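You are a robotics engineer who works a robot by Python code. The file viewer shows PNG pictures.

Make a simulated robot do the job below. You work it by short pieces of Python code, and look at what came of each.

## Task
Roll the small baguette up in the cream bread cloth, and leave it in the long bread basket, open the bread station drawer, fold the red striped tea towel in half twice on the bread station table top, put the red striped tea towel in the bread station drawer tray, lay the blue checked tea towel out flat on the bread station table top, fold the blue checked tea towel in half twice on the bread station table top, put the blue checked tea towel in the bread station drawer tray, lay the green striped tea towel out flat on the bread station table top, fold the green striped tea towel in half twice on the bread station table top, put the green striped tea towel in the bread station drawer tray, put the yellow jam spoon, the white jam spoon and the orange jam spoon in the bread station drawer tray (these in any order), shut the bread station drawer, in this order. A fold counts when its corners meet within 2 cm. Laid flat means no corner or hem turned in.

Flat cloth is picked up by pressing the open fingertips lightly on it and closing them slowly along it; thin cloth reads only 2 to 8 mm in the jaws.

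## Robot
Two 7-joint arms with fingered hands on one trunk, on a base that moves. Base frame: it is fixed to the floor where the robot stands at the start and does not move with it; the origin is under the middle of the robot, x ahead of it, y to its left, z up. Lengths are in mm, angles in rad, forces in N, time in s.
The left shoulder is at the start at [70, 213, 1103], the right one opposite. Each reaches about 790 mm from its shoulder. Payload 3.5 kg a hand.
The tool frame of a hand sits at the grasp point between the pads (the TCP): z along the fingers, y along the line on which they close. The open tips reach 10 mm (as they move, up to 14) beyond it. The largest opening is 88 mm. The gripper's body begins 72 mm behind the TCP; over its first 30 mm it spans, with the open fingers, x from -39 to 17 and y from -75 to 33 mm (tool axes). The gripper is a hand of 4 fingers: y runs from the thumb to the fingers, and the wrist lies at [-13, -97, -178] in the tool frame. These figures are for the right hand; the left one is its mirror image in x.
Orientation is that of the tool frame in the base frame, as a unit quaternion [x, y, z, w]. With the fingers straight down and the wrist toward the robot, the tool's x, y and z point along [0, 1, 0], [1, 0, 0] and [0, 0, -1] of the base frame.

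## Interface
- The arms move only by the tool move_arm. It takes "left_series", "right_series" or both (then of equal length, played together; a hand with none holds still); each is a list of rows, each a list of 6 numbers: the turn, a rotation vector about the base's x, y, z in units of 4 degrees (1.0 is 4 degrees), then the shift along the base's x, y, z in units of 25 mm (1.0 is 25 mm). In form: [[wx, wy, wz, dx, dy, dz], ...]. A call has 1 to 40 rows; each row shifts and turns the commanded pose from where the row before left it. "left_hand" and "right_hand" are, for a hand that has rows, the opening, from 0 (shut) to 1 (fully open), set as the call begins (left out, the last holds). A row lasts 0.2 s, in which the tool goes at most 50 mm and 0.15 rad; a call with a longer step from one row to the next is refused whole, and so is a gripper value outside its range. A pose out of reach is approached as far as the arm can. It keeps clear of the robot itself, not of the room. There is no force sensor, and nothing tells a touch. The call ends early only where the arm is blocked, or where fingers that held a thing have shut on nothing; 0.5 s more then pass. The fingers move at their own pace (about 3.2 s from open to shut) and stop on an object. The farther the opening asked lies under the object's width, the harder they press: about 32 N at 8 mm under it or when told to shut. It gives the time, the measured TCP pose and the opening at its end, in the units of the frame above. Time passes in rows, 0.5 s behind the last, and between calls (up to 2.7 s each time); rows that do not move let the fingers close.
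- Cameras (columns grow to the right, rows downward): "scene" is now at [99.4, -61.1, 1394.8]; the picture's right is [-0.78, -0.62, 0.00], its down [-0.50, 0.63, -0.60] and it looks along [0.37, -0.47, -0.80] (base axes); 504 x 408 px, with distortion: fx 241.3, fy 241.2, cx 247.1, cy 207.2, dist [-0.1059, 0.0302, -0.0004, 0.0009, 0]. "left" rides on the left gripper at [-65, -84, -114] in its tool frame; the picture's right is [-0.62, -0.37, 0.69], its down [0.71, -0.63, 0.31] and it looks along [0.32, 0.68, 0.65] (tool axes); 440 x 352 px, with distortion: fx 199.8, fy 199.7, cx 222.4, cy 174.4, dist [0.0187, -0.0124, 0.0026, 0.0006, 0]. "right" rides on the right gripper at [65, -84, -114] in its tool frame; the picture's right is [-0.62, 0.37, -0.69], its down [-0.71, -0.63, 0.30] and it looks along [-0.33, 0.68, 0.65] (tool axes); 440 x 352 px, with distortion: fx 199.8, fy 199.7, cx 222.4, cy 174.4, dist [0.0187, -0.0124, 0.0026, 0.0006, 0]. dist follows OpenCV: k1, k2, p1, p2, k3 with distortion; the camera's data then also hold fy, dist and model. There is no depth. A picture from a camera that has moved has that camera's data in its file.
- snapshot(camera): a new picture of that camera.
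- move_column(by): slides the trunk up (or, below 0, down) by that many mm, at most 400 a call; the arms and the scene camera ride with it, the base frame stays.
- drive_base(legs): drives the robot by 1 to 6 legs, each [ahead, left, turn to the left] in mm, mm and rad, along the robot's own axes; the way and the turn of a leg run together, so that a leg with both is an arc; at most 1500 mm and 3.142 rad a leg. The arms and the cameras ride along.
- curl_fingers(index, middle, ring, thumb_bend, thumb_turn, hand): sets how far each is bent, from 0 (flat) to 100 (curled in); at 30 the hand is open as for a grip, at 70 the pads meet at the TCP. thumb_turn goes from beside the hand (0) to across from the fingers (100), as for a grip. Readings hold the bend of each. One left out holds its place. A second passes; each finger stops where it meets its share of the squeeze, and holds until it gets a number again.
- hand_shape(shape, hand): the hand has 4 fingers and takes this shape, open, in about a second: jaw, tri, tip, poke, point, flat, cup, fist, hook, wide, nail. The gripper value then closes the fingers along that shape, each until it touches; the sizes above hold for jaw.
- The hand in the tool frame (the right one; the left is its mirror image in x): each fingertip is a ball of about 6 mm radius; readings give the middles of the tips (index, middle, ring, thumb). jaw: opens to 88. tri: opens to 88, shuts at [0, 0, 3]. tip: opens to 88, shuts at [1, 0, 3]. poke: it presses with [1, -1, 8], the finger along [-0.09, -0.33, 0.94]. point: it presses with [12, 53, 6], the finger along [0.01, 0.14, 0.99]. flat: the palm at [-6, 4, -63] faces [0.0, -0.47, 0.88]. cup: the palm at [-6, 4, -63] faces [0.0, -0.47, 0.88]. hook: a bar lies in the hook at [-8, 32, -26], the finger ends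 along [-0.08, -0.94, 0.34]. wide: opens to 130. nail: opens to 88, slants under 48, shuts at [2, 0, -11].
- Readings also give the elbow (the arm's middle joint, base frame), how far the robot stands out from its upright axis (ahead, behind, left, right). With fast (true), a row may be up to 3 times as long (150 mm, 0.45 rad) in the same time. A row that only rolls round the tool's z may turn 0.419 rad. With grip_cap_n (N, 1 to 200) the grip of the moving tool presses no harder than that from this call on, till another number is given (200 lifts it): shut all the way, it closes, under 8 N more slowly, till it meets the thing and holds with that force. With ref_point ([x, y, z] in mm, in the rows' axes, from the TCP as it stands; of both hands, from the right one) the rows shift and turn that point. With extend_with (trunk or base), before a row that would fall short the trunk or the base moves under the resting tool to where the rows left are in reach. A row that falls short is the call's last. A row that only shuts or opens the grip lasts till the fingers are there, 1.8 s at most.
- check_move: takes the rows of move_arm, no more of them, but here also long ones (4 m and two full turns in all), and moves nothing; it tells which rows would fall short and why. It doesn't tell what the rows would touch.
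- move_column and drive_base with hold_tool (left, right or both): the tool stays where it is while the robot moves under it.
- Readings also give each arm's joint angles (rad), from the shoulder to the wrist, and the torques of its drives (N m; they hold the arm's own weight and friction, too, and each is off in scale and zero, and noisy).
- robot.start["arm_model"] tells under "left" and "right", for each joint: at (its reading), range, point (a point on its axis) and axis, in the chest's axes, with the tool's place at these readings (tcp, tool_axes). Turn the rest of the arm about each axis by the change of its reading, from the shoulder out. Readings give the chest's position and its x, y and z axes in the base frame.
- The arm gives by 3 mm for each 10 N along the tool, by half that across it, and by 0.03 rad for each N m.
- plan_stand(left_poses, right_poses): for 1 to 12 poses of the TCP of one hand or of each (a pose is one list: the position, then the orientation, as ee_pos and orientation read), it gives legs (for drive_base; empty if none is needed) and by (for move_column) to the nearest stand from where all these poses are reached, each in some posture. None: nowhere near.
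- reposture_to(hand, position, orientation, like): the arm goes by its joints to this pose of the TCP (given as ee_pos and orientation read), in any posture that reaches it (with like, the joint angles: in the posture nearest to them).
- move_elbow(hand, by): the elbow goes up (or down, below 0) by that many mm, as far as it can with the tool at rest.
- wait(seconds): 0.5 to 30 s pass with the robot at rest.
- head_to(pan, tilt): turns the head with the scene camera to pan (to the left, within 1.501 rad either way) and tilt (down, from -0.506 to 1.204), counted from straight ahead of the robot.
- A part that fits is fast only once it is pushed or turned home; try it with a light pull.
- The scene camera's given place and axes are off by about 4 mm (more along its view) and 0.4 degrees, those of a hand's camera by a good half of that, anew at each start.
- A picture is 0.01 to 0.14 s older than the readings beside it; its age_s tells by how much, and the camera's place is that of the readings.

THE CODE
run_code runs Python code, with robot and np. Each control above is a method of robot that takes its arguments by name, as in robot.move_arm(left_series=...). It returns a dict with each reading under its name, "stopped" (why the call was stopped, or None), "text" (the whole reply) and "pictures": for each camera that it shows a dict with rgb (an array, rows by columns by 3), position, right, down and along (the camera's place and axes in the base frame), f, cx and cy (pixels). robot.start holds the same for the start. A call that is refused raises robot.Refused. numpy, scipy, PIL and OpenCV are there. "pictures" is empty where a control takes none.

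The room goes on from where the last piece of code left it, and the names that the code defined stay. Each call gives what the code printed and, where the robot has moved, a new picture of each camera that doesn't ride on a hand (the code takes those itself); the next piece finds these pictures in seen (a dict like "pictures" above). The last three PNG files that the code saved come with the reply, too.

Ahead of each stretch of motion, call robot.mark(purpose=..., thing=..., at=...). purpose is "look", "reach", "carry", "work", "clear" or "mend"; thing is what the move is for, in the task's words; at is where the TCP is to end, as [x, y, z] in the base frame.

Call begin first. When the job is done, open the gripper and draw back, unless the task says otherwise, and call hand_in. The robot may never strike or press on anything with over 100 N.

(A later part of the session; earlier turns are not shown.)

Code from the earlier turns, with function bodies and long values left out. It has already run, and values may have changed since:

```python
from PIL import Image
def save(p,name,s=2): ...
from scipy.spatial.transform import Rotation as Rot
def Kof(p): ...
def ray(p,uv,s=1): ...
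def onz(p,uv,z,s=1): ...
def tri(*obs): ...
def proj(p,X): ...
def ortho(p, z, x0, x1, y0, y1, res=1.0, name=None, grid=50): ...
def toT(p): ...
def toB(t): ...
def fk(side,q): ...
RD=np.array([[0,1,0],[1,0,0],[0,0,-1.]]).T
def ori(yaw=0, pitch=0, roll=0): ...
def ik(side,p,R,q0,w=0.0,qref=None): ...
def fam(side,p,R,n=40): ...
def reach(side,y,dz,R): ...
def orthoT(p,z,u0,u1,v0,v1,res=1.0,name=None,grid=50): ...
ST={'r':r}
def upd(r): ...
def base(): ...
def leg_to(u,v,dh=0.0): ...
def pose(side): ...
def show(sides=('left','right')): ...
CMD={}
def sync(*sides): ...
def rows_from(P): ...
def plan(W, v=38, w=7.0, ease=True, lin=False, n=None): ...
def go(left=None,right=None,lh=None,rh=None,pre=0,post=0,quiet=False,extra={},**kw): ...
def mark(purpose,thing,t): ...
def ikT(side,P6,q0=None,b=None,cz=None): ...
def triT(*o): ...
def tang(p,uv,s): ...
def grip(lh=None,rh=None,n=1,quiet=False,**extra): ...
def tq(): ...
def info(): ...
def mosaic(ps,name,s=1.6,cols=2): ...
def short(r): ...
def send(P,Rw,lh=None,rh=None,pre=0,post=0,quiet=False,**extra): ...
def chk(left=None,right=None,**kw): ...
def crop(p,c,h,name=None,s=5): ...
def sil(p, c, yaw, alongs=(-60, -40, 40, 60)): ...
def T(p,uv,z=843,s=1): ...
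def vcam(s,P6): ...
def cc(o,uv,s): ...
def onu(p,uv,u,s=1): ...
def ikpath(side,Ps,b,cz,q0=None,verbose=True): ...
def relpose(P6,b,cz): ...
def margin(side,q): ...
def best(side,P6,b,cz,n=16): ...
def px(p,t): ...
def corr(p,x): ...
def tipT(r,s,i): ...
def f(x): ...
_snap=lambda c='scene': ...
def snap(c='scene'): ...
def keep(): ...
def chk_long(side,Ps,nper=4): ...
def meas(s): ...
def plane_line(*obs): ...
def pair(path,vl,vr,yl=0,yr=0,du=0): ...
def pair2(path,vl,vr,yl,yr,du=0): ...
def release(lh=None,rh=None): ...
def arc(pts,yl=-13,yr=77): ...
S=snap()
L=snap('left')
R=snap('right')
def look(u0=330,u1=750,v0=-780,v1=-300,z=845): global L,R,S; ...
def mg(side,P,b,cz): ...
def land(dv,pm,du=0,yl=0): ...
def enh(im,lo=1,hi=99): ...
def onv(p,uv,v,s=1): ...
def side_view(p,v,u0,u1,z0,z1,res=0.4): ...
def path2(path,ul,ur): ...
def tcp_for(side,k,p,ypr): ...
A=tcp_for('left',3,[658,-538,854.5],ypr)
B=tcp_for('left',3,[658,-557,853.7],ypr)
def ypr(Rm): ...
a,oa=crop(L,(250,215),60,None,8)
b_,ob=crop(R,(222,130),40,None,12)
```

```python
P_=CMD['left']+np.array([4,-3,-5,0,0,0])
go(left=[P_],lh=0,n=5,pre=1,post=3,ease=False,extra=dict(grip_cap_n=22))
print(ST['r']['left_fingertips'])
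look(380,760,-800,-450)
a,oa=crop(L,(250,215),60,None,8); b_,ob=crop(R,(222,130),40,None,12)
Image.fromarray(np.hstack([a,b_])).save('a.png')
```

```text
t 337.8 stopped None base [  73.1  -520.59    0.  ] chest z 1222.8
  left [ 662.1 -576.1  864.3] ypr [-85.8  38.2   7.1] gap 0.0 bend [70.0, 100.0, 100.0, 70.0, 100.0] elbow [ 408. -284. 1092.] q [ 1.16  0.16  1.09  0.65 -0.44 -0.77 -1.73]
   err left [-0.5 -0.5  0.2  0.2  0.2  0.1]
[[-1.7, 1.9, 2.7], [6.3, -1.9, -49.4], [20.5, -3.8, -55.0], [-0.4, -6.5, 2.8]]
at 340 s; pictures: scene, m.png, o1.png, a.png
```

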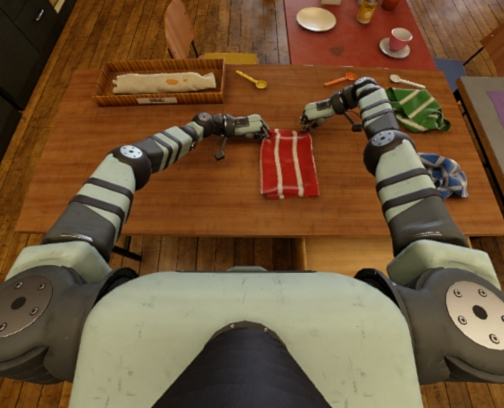

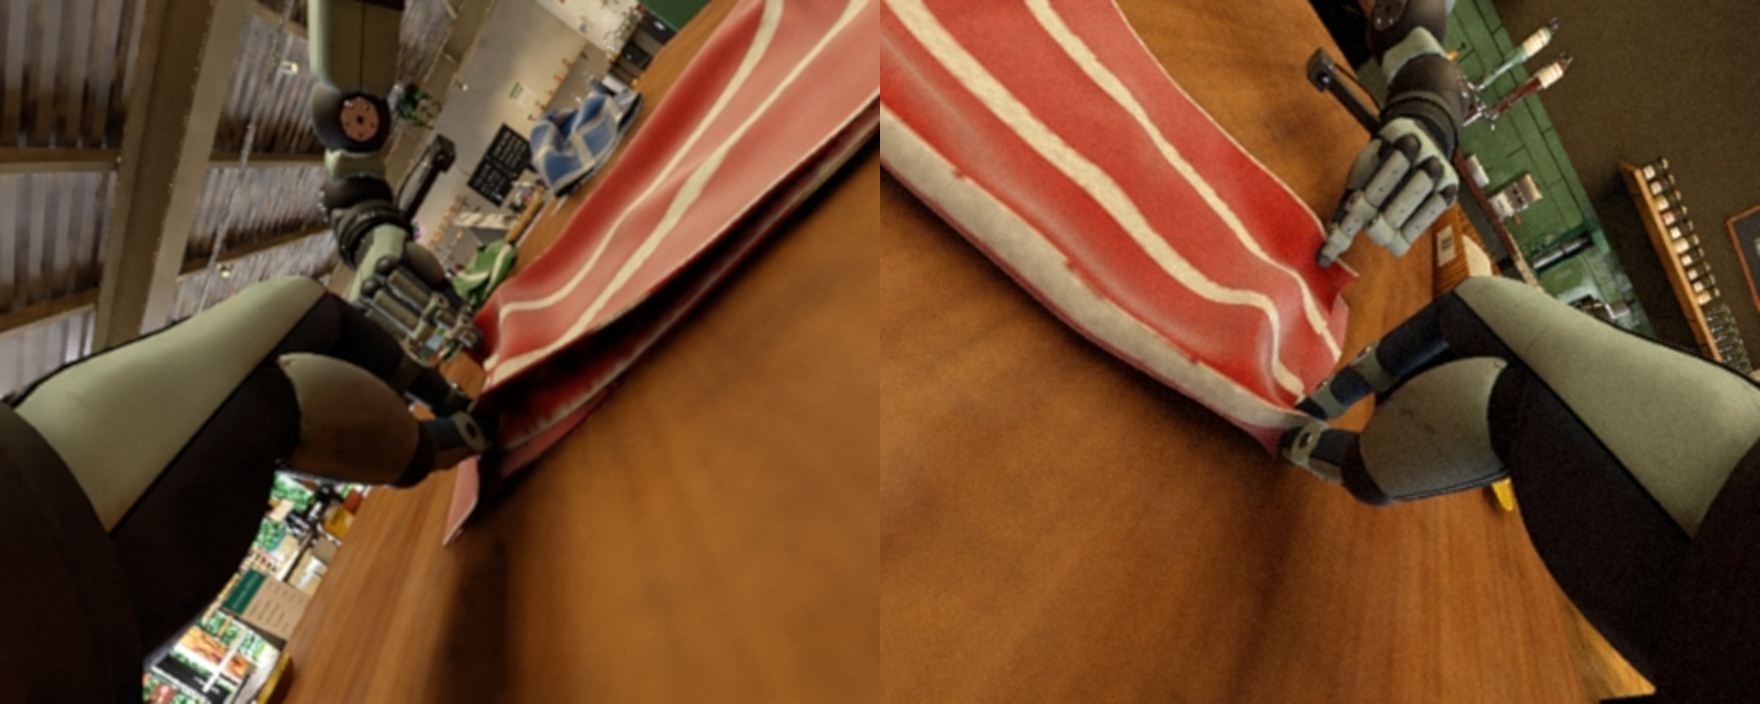

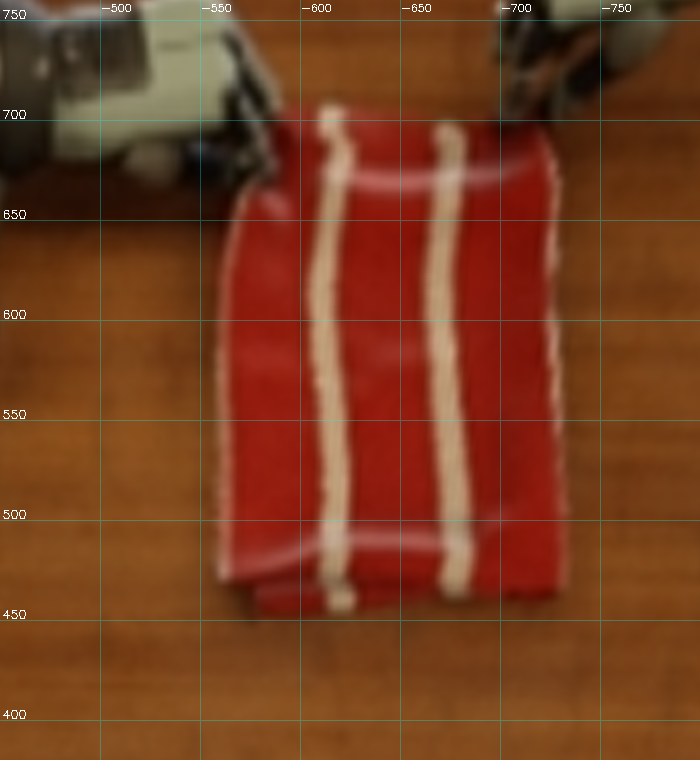

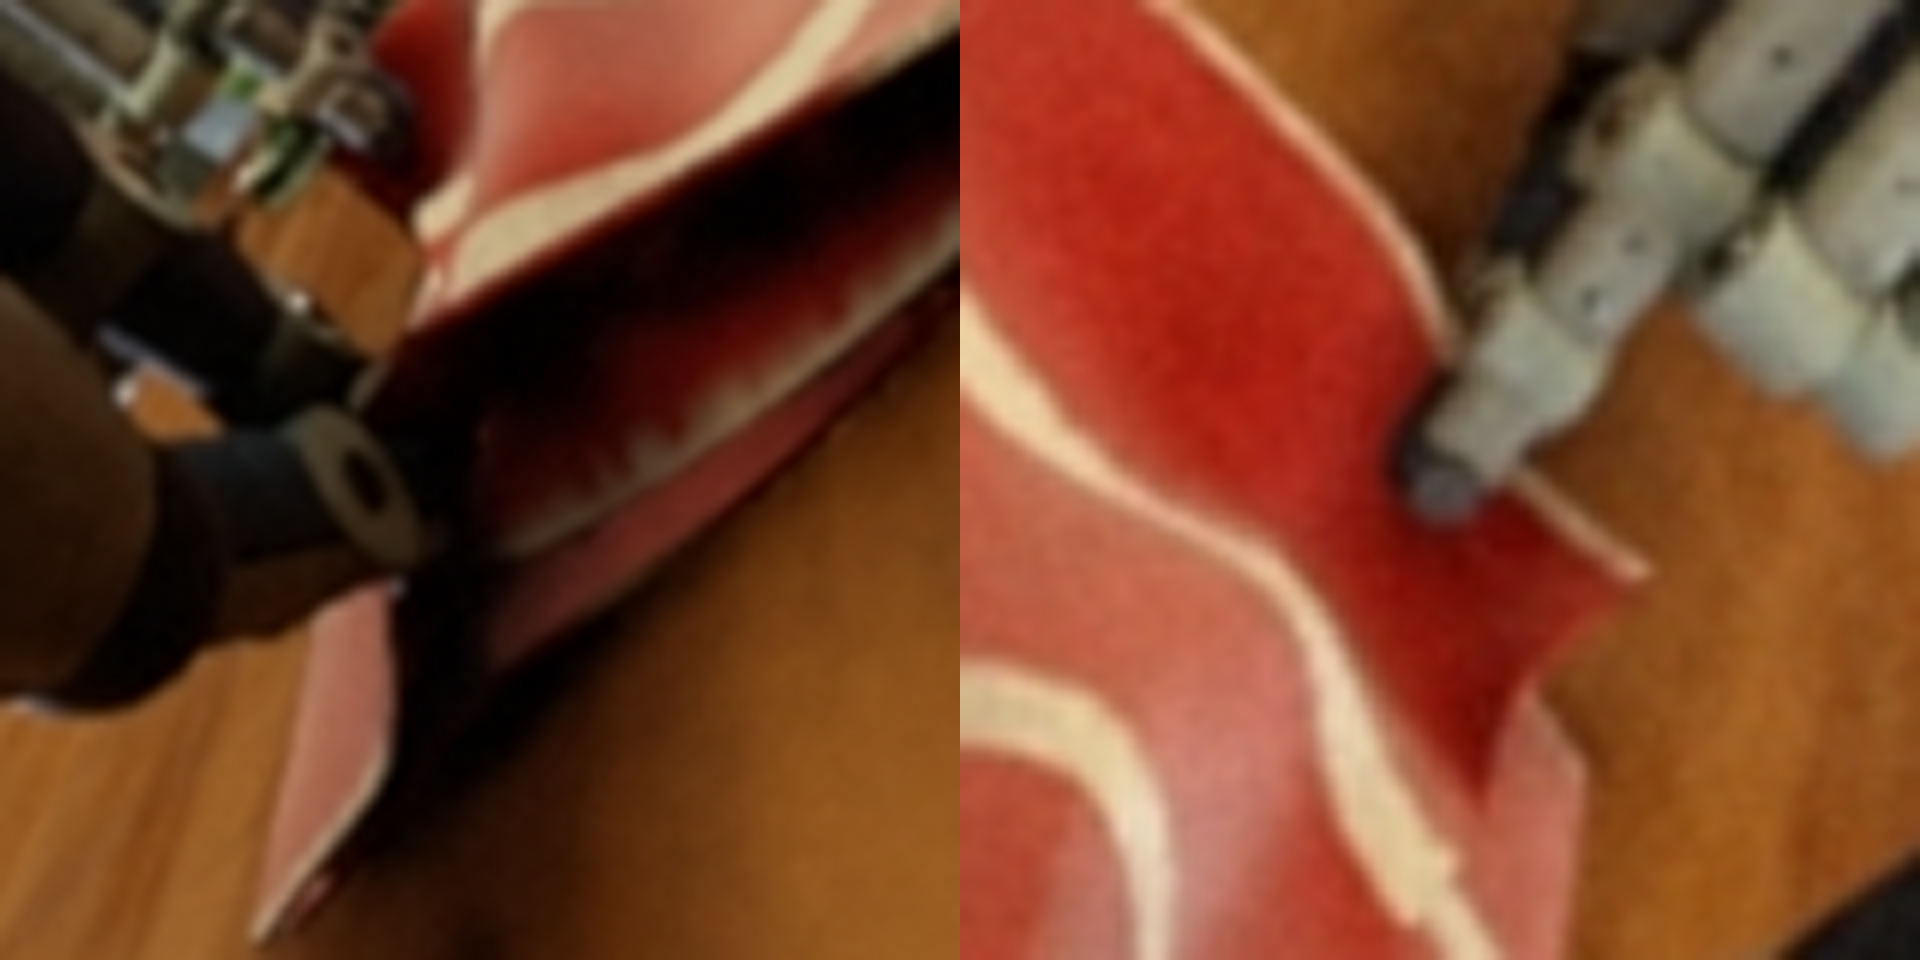

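```python
mark('mend','red striped tea towel',[620,-500,1470])
release(rh=0.45)
Wr=[[680,-712,900,88,10,0],[640,-770,960,75,25,0],[580,-800,1000,60,50,0],[540,-790,1020,55,60,0]]
Wl=[[661,-574,872,-86,38,7],[650,-575,930,-82,42,5],[625,-550,1180,-65,60,0],[620,-500,1470,-45,75,0]]
if chk(left=Wl,right=Wr,v=34):
    go(left=Wl,right=Wr,v=34,post=4)
    look(380,760,-800,-300)
    c,oc=crop(S,(250,90),110,'c.png',5)
```

```text
gaps 0.0 39.9
22 rows: every row is in reach
t 348.3 stopped None base [  73.1  -520.59    0.  ] chest z 1222.5
  left [ 620.  -500.2 1470.5] ypr [-45.3  75.    0.6] gap 0.0 bend [71.0, 100.0, 100.0, 70.0, 100.0] elbow [ 331. -113. 1343.] q [ 2.14  0.81  1.52  1.86 -0.02  0.33 -1.18]
  right [ 537.8 -789.5 1020.6] ypr [55.2 59.9 -0.2] gap 39.9 bend [51.0, 93.0, 95.0, 51.0, 100.0] elbow [  201. -1021.  1180.] q [ 0.96  1.44  1.42  1.75 -0.73 -0.72 -1.73]
   err left [-0.  -0.2  0.5 -0.3  0.   0.6]
   err right [-2.2  0.5  0.6  0.2 -0.1 -0.2]
at 350 s; pictures: scene, m.png, o1.png, c.png
```

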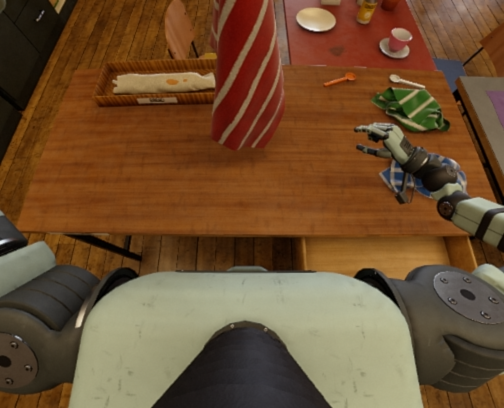

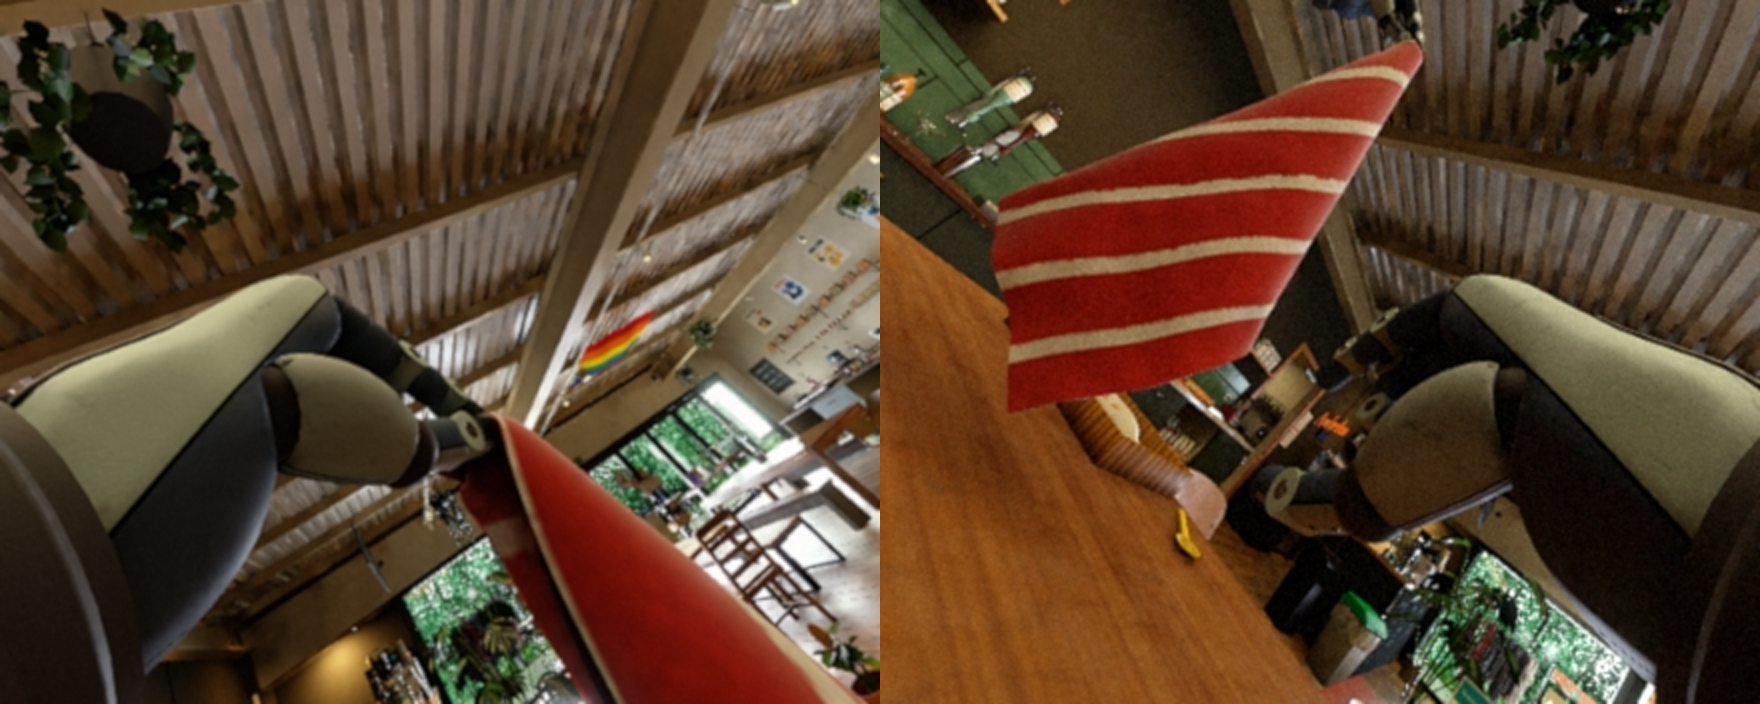

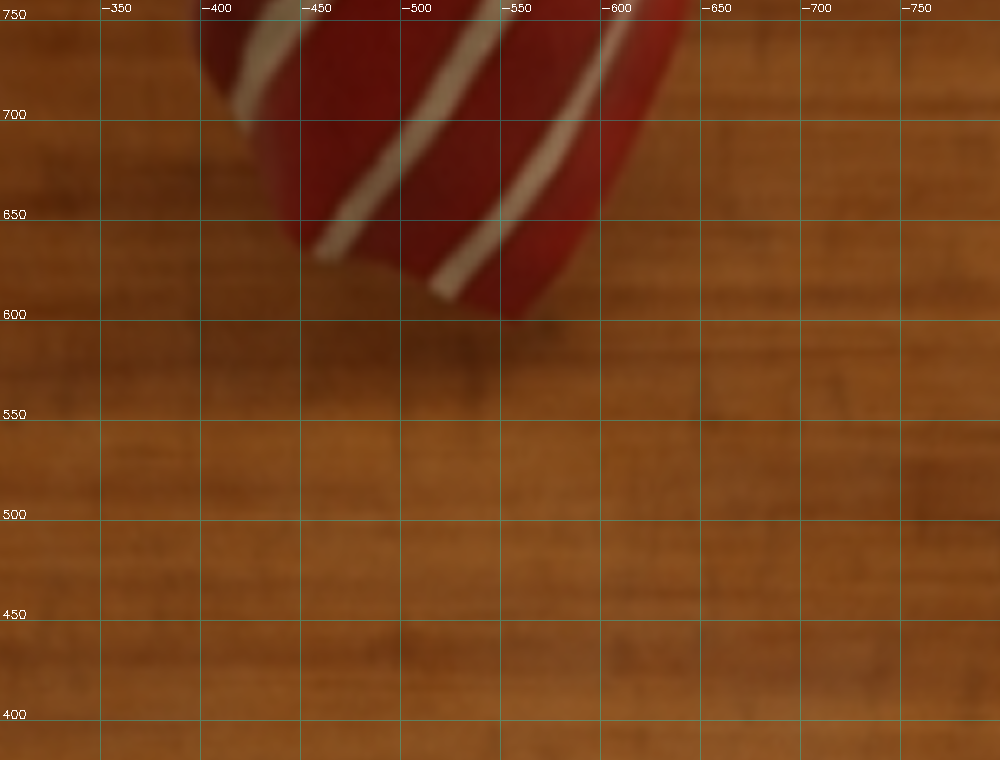

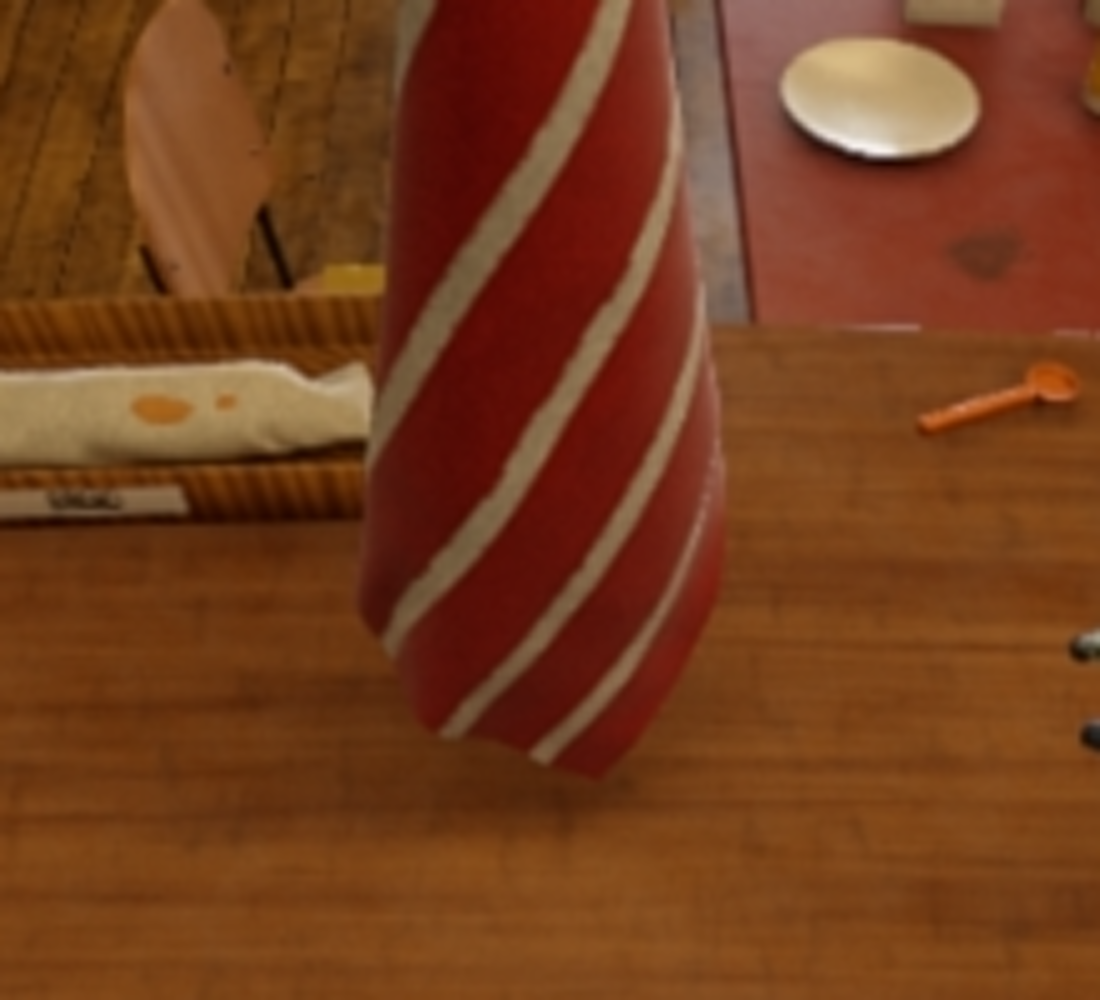

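```python
S=snap();R=snap('right')
a,oa=crop(S,(255,125),40,None,12); b_,ob=crop(R,(95,170),60,None,8)
Image.fromarray(np.hstack([a,b_])).save('a.png'); print(oa,ob)
```

```text
(215, 85) (35, 110)
at 354 s; pictures: a.png
```

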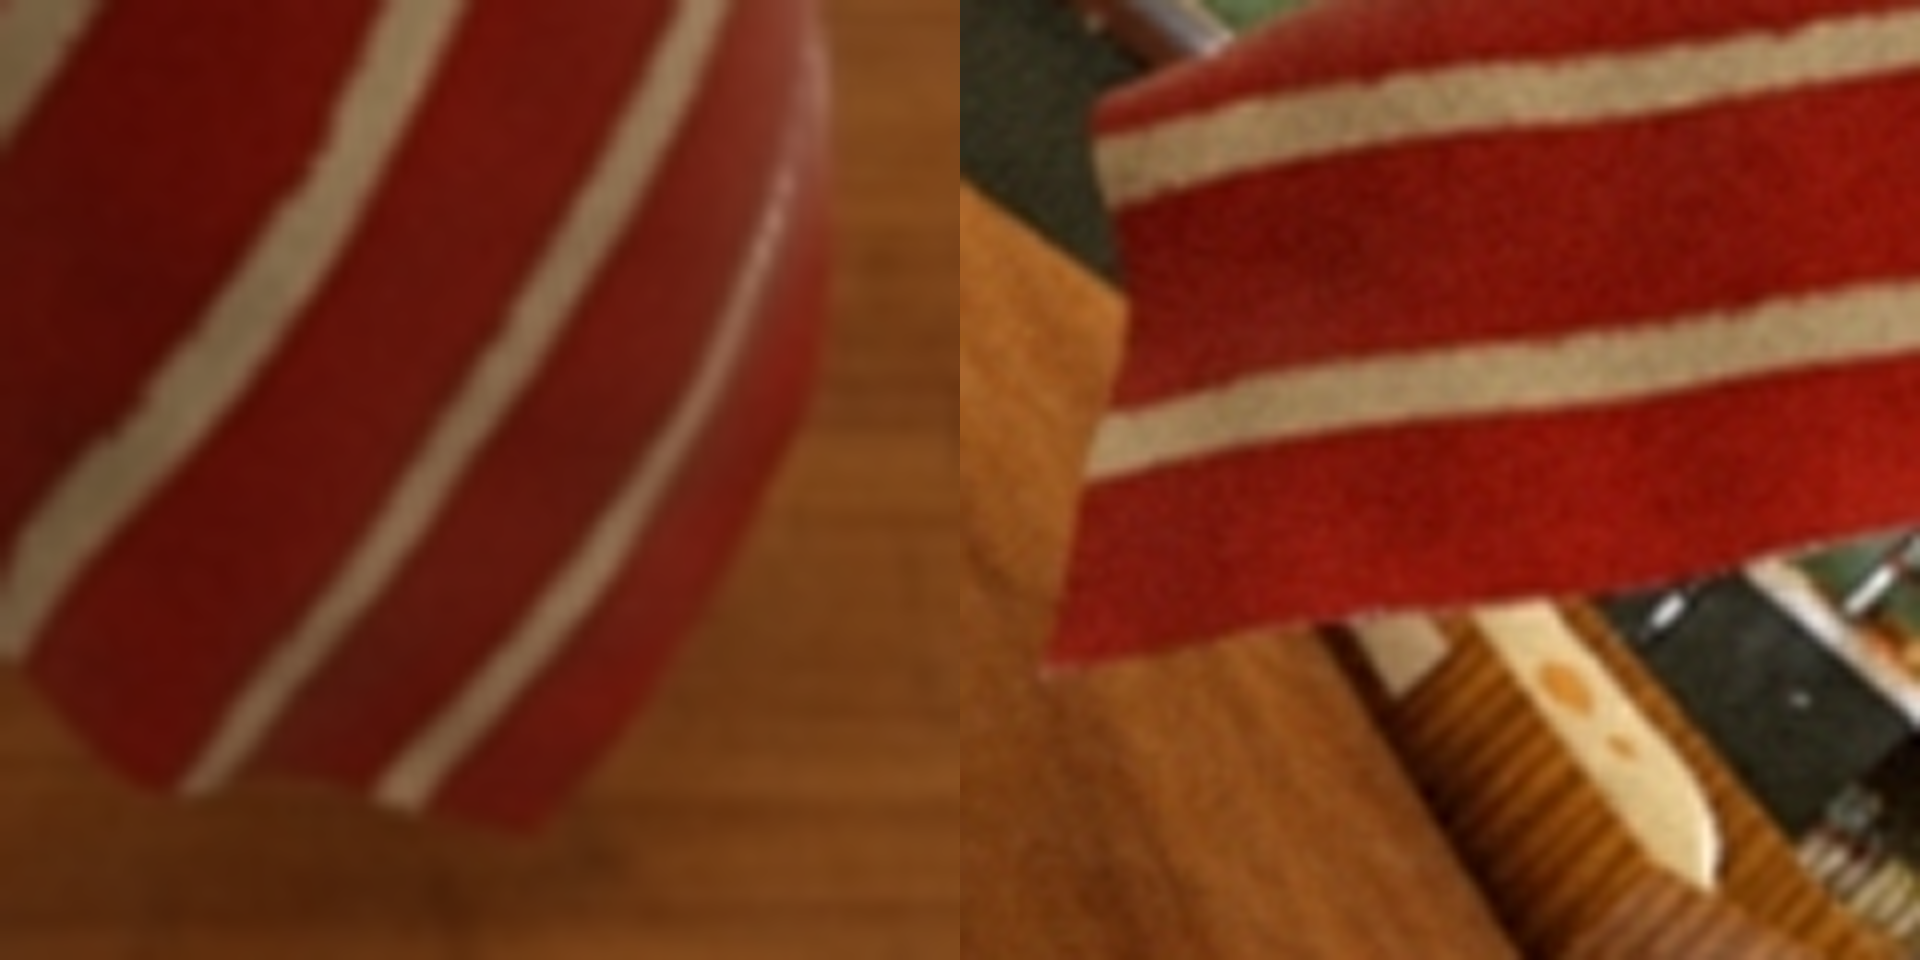

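```python
def epi_tri(p1,uv1,p2,curve2):
    # best match of a point in view 1 along a polyline in view 2
    c=np.array(curve2,float); t=np.linspace(0,len(c)-1,200); pts=np.stack([np.interp(t,np.arange(len(c)),c[:,k]) for k in (0,1)],1)
    r=[tri((p1,uv1,1),(p2,q,1)) for q in pts]; i=int(np.argmin([sum(e) for x,e in r])); return toT(r[i][0]).round(1),r[i][1]
tip=triT((S,cc(oa,(540,838),12),1),(R,cc(ob,(82,672),8),1)); print('tip',tip)
s5=triT((S,cc(oa,(398,805),12),1),(R,cc(ob,(132,450),8),1)); print('s5',s5)
s4=triT((S,cc(oa,(192,797),12),1),(R,cc(ob,(142,172),8),1)); print('s4',s4)
e=epi_tri(S,cc(oa,(670,670),12),R,[cc(ob,q,8) for q in ((82,672),(380,622),(640,592),(960,525))]); print('edge',e)
n=np.cross(s5[0]-tip[0],e[0]-tip[0]); n/=np.linalg.norm(n); print('normal',n.round(2),np.degrees(np.arctan2(n[1],n[0])))
```

```text
tip (array([ 569.2, -556.3,  897.5]), [0.2, 0.2])
s5 (array([ 560.8, -522. ,  924.3]), [0.3, 0.3])
s4 (array([ 540.6, -477. ,  958.1]), [0.6, 0.6])
edge (array([ 586. , -584.4,  941.7]), [0.0, 0.0])
normal [ 0.93  0.34 -0.14] 19.902294646279177
at 354 s; pictures: none, as the robot has not moved
```

```python
def along(P6,d,ax=2):
    P6=np.array(P6,float); q=P6.copy(); q[:3]+=ori(*P6[3:])[:,ax]*d; return list(q)
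Rg=[571,-552,922,20,-6,82]
Wr=[[580,-700,950,30,15,60],along(Rg,-55),Rg]
if chk(right=Wr,v=28):
    mark('mend','red striped tea towel',Rg)
    go(right=Wr,v=28)
    S=snap();R=snap('right')
    a,oa=crop(S,(265,135),40,None,12); b_,ob=crop(R,(200,205),60,None,8)
    Image.fromarray(np.hstack([a,b_])).save('a.png')
```

```text
18 rows: every row is in reach
t 361.2 stopped None base [  73.1  -520.59    0.  ] chest z 1223.3
  right [ 567.8 -551.   923.8] ypr [20.2 -6.1 81.6] gap 39.9 bend [51.0, 93.0, 95.0, 51.0, 100.0] elbow [ 329. -915. 1079.] q [ 0.88  0.76  1.71  1.45  0.1  -0.54 -0.65]
   err right [-3.2  1.   1.8  0.2 -0.1 -0.4]
at 362 s; pictures: scene, a.png
```

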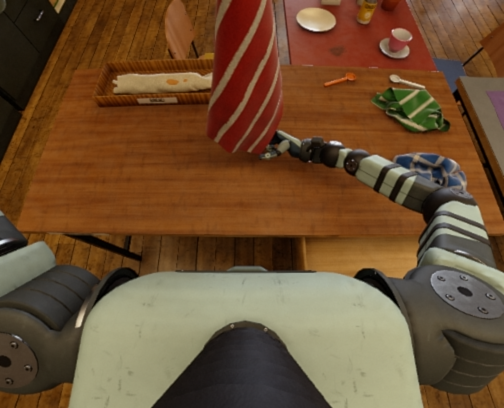

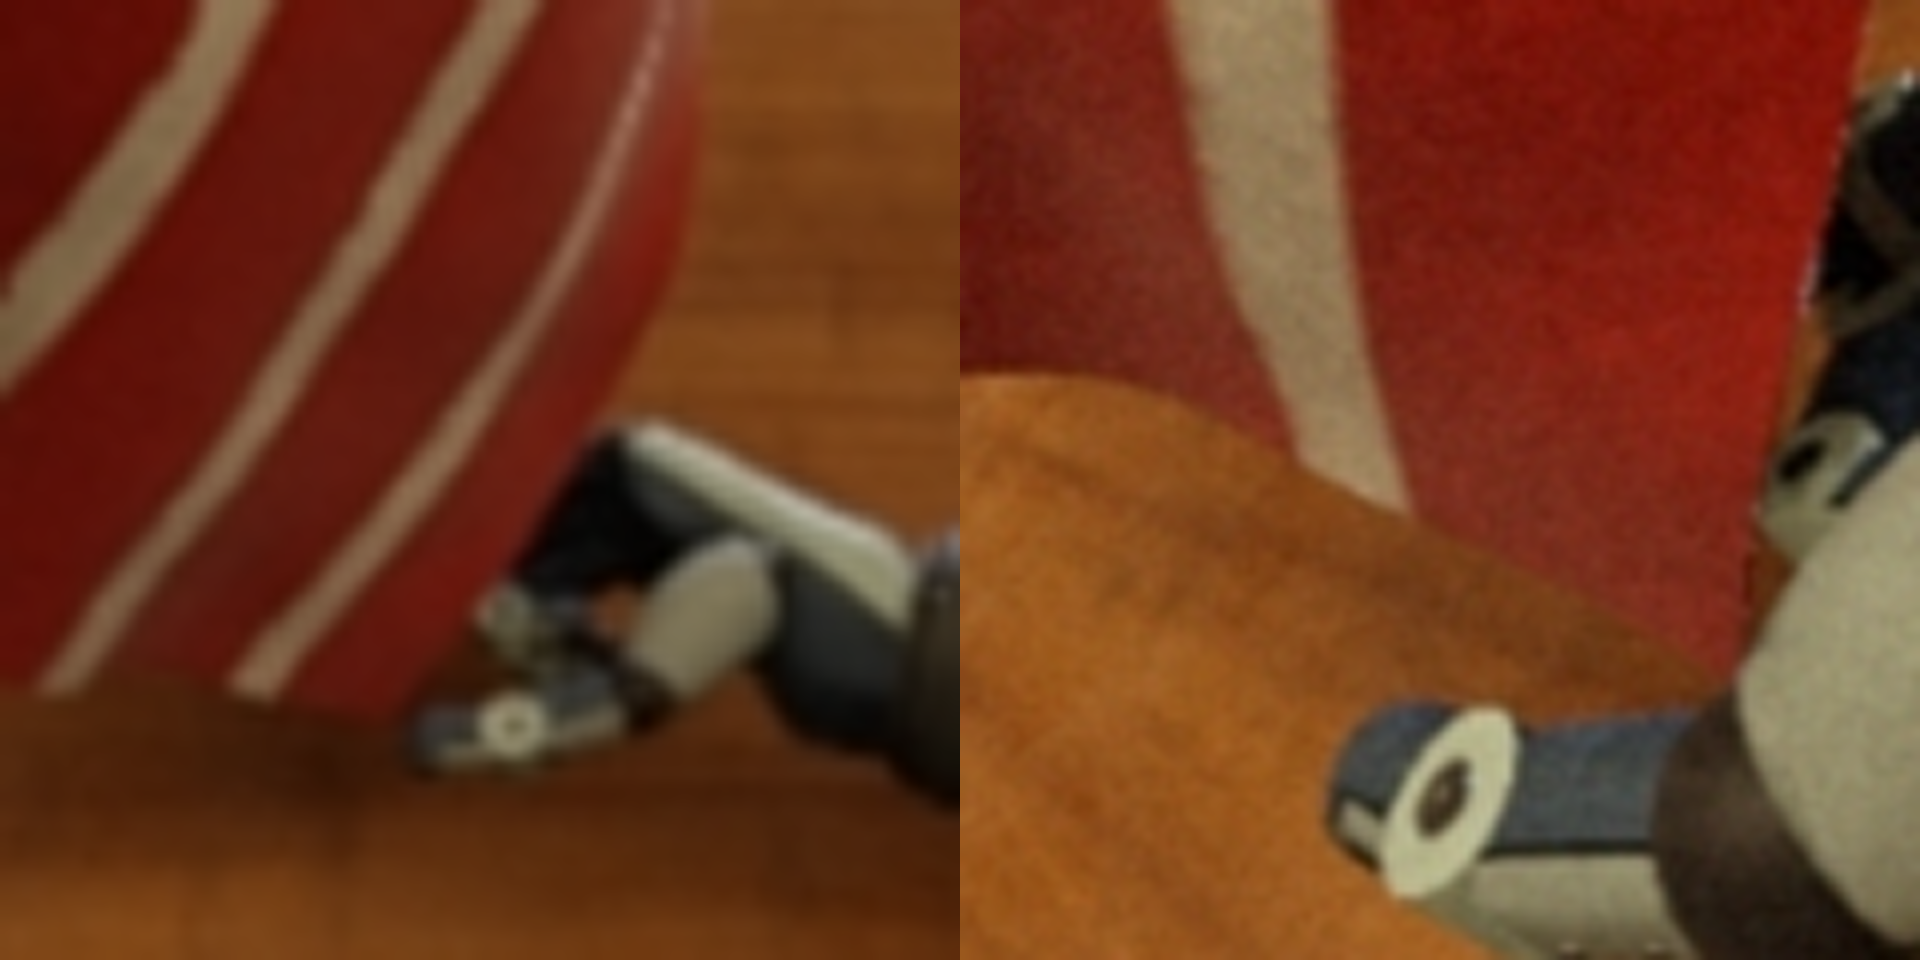

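```python
print(oa,ob,px(R,meas('right')[:3]))
s5=triT((S,cc(oa,(250,695),12),1),(R,cc(ob,(398,492),8),1)); print('s5',s5)
tip=triT((S,cc(oa,(385,722),12),1),(R,cc(ob,(775,705),8),1)); print('tip',tip)
S=snap();R=snap('right')
a,oa=crop(S,(265,135),40,None,12); b_,ob=crop(R,(200,205),60,None,8)
Image.fromarray(np.hstack([a,b_])).save('a.png')
print(ori(*CMD['right'][3:]).T@(tip[0]-meas('right')[:3]),ori(*CMD['right'][3:]).T@(s5[0]-meas('right')[:3]))
```

```text
(225, 95) (140, 145) [210.91 210.8 ]
s5 (array([ 564.9, -514.2,  918.6]), [2.3, 2.3])
tip (array([ 572.8, -547.9,  887.4]), [2.0, 2.0])
[-35.09   9.51   6.14] [ 0.85 10.32 35.79]
at 364 s; pictures: a.png
```

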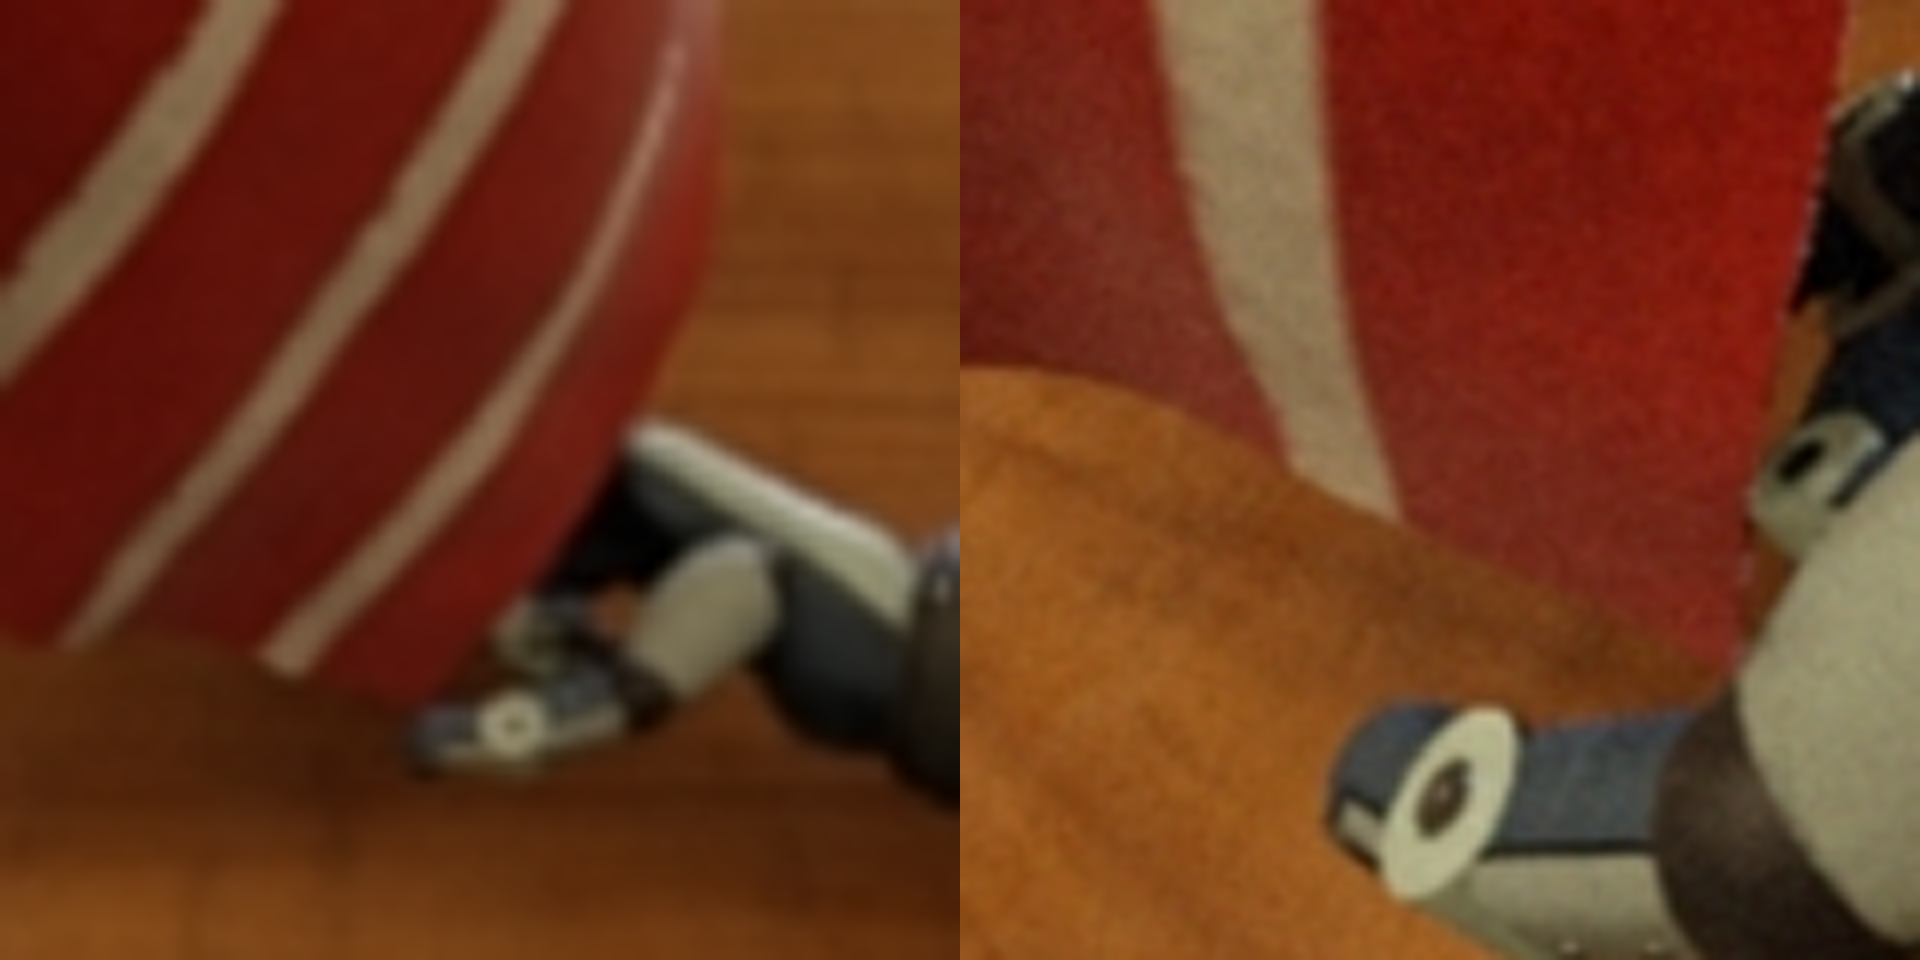

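```python
grip(rh=0,grip_cap_n=22)
Wl=[[570,-350,1385,-45,62,0],[500,-250,1175,-45,40,0]]
Wr=[[545,-700,1005,15,-6,70],[500,-782,1175,5,-5,45]]
Wl2=[[510,-250,1115,-45,38,0],[620,-250,990,-45,36,0],[715,-250,900,-45,35,0],[745,-250,882,-45,35,0]]
Wr2=[[510,-782,1115,5,-5,45],[620,-782,990,5,-2,42],[715,-782,900,5,2,40],[745,-782,882,5,4,40]]
chk(left=Wl+Wl2,right=Wr+Wr2,v=32)
```

```text
t 368.0 stopped None base [  73.1  -520.59    0.  ] chest z 1223.3
  right [ 568.3 -551.   923.2] ypr [20.2 -6.1 81.6] gap 0.0 bend [68.0, 100.0, 100.0, 70.0, 100.0] elbow [ 329. -915. 1079.] q [ 0.88  0.76  1.71  1.45  0.1  -0.54 -0.65]
   tips [[2.4, 4.2, 3.6], [-6.3, -2.0, -49.0], [-21.3, -4.7, -53.9], [-0.5, -8.2, 3.9]] err [-2.7  1.   1.2  0.2 -0.1 -0.4]
27 rows: every row is in reach
at 369 s; pictures: scene
```

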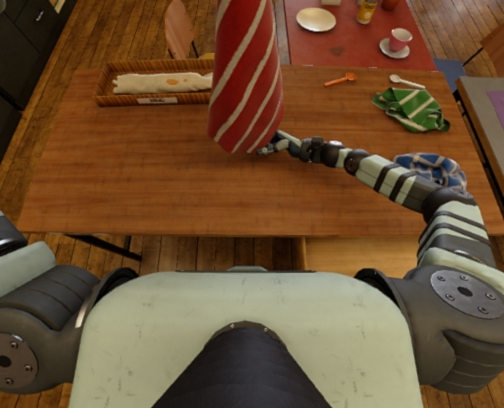

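```python
mark('mend','red striped tea towel',Wr[-1])
go(left=Wl,right=Wr,v=32,post=3)
look(340,800,-850,-200)
```

```text
t 373.5 stopped None base [  73.1  -520.59    0.  ] chest z 1222.2
  left [ 499.9 -250.5 1175.1] ypr [-44.6  40.   -0. ] gap 0.0 bend [71.0, 100.0, 100.0, 70.0, 100.0] elbow [ 106.  -14. 1196.] q [ 2.08  1.81  1.36  2.25  0.51 -0.36 -1.56]
  right [ 497.4 -781.7 1176.2] ypr [ 4.9 -5.2 44.6] gap 0.0 bend [68.0, 100.0, 100.0, 70.0, 100.0] elbow [  187. -1026.  1238.] q [ 1.64  1.52  2.04  2.04  1.12 -0.46 -0.53]
   err left [-0.1 -0.5  0.1  0.4  0.  -0. ]
   err right [-2.6  0.3  1.2 -0.1 -0.2 -0.4]
at 375 s; pictures: scene, m.png, o1.png
```

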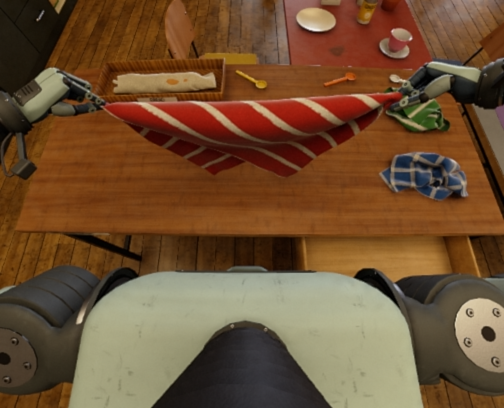

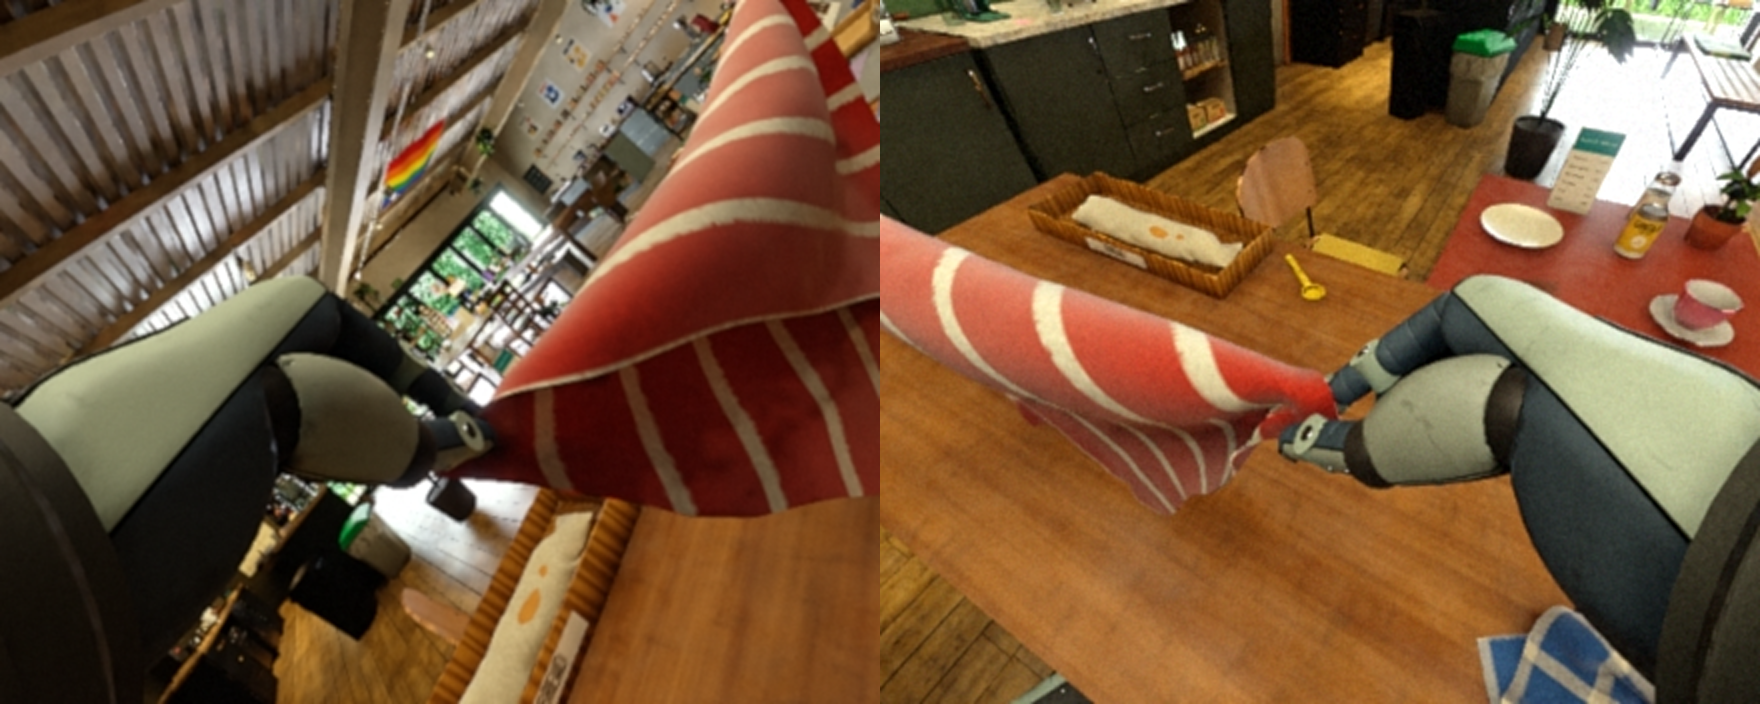

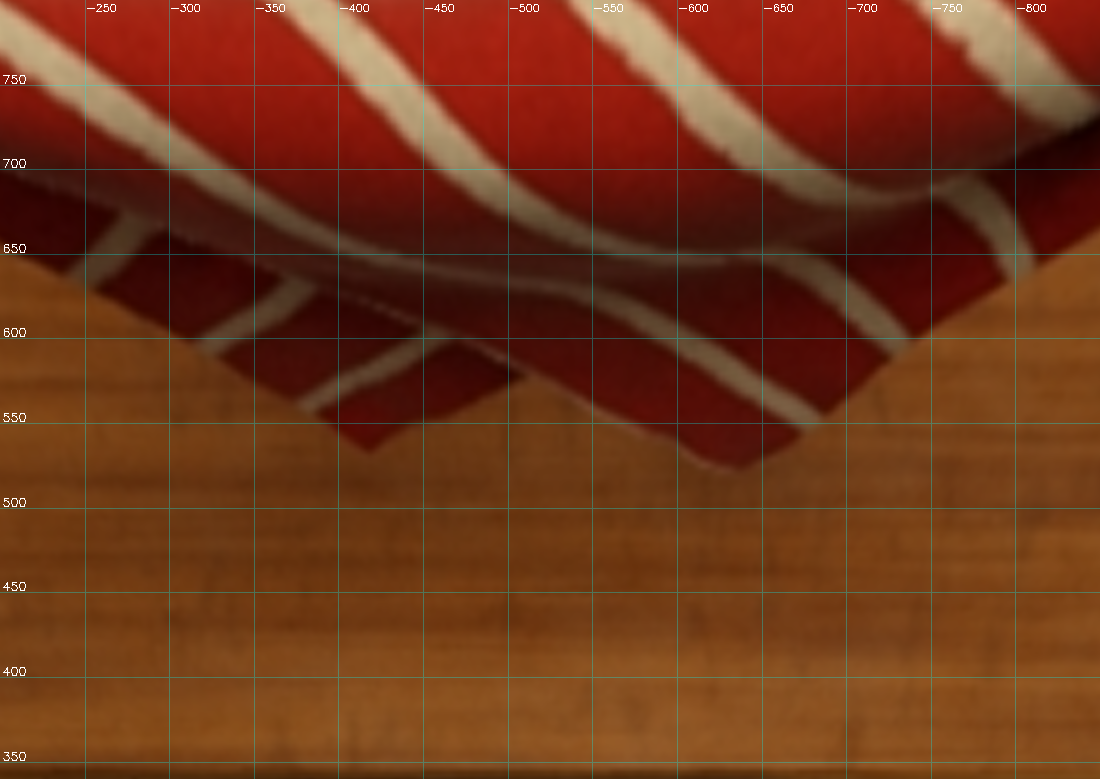

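```python
tip=triT((S,(286,177.5),1),(R,(295,515),2)); print(tip)
h=1175-tip[0][2]; print('hang',h)
zt=842+h
pth=[(503,zt+8),(535,zt-22),(640,zt-125),(725,895),(752,882)]
Wl2=[[u,-250,z,-45,37,0] for u,z in pth]; Wr2=[[u,-782,z,5,p,42] for (u,z),p in zip(pth,(-5,-4,-1,3,5))]
if chk(left=Wl2,right=Wr2,v=28):
    go(left=Wl2,right=Wr2,v=28)
    look(340,800,-850,-200)
```

```text
(array([ 493.3, -630.1,  891.7]), [2.6, 2.6])
hang 283.29999999999995
16 rows: every row is in reach
t 383.3 stopped None base [  73.1  -520.59    0.  ] chest z 1222.5
  left [ 751.3 -250.5  882.9] ypr [-44.7  37.1   0. ] gap 0.0 bend [71.0, 100.0, 100.0, 70.0, 100.0] elbow [ 371. -170. 1094.] q [ 1.09  0.56  1.29  0.45 -0.5  -0.79 -1.47]
  right [ 748.9 -781.5  883.4] ypr [ 5.2  4.7 41.8] gap 0.0 bend [68.0, 100.0, 100.0, 70.0, 100.0] elbow [ 396. -861. 1128.] q [ 1.21  0.55  1.61  0.44  0.44 -0.72 -1.24]
   err left [-0.7 -0.5  0.9  0.3  0.1  0. ]
   err right [-3.1  0.5  1.4  0.2 -0.3 -0.2]
at 385 s; pictures: scene, m.png, o1.png
```

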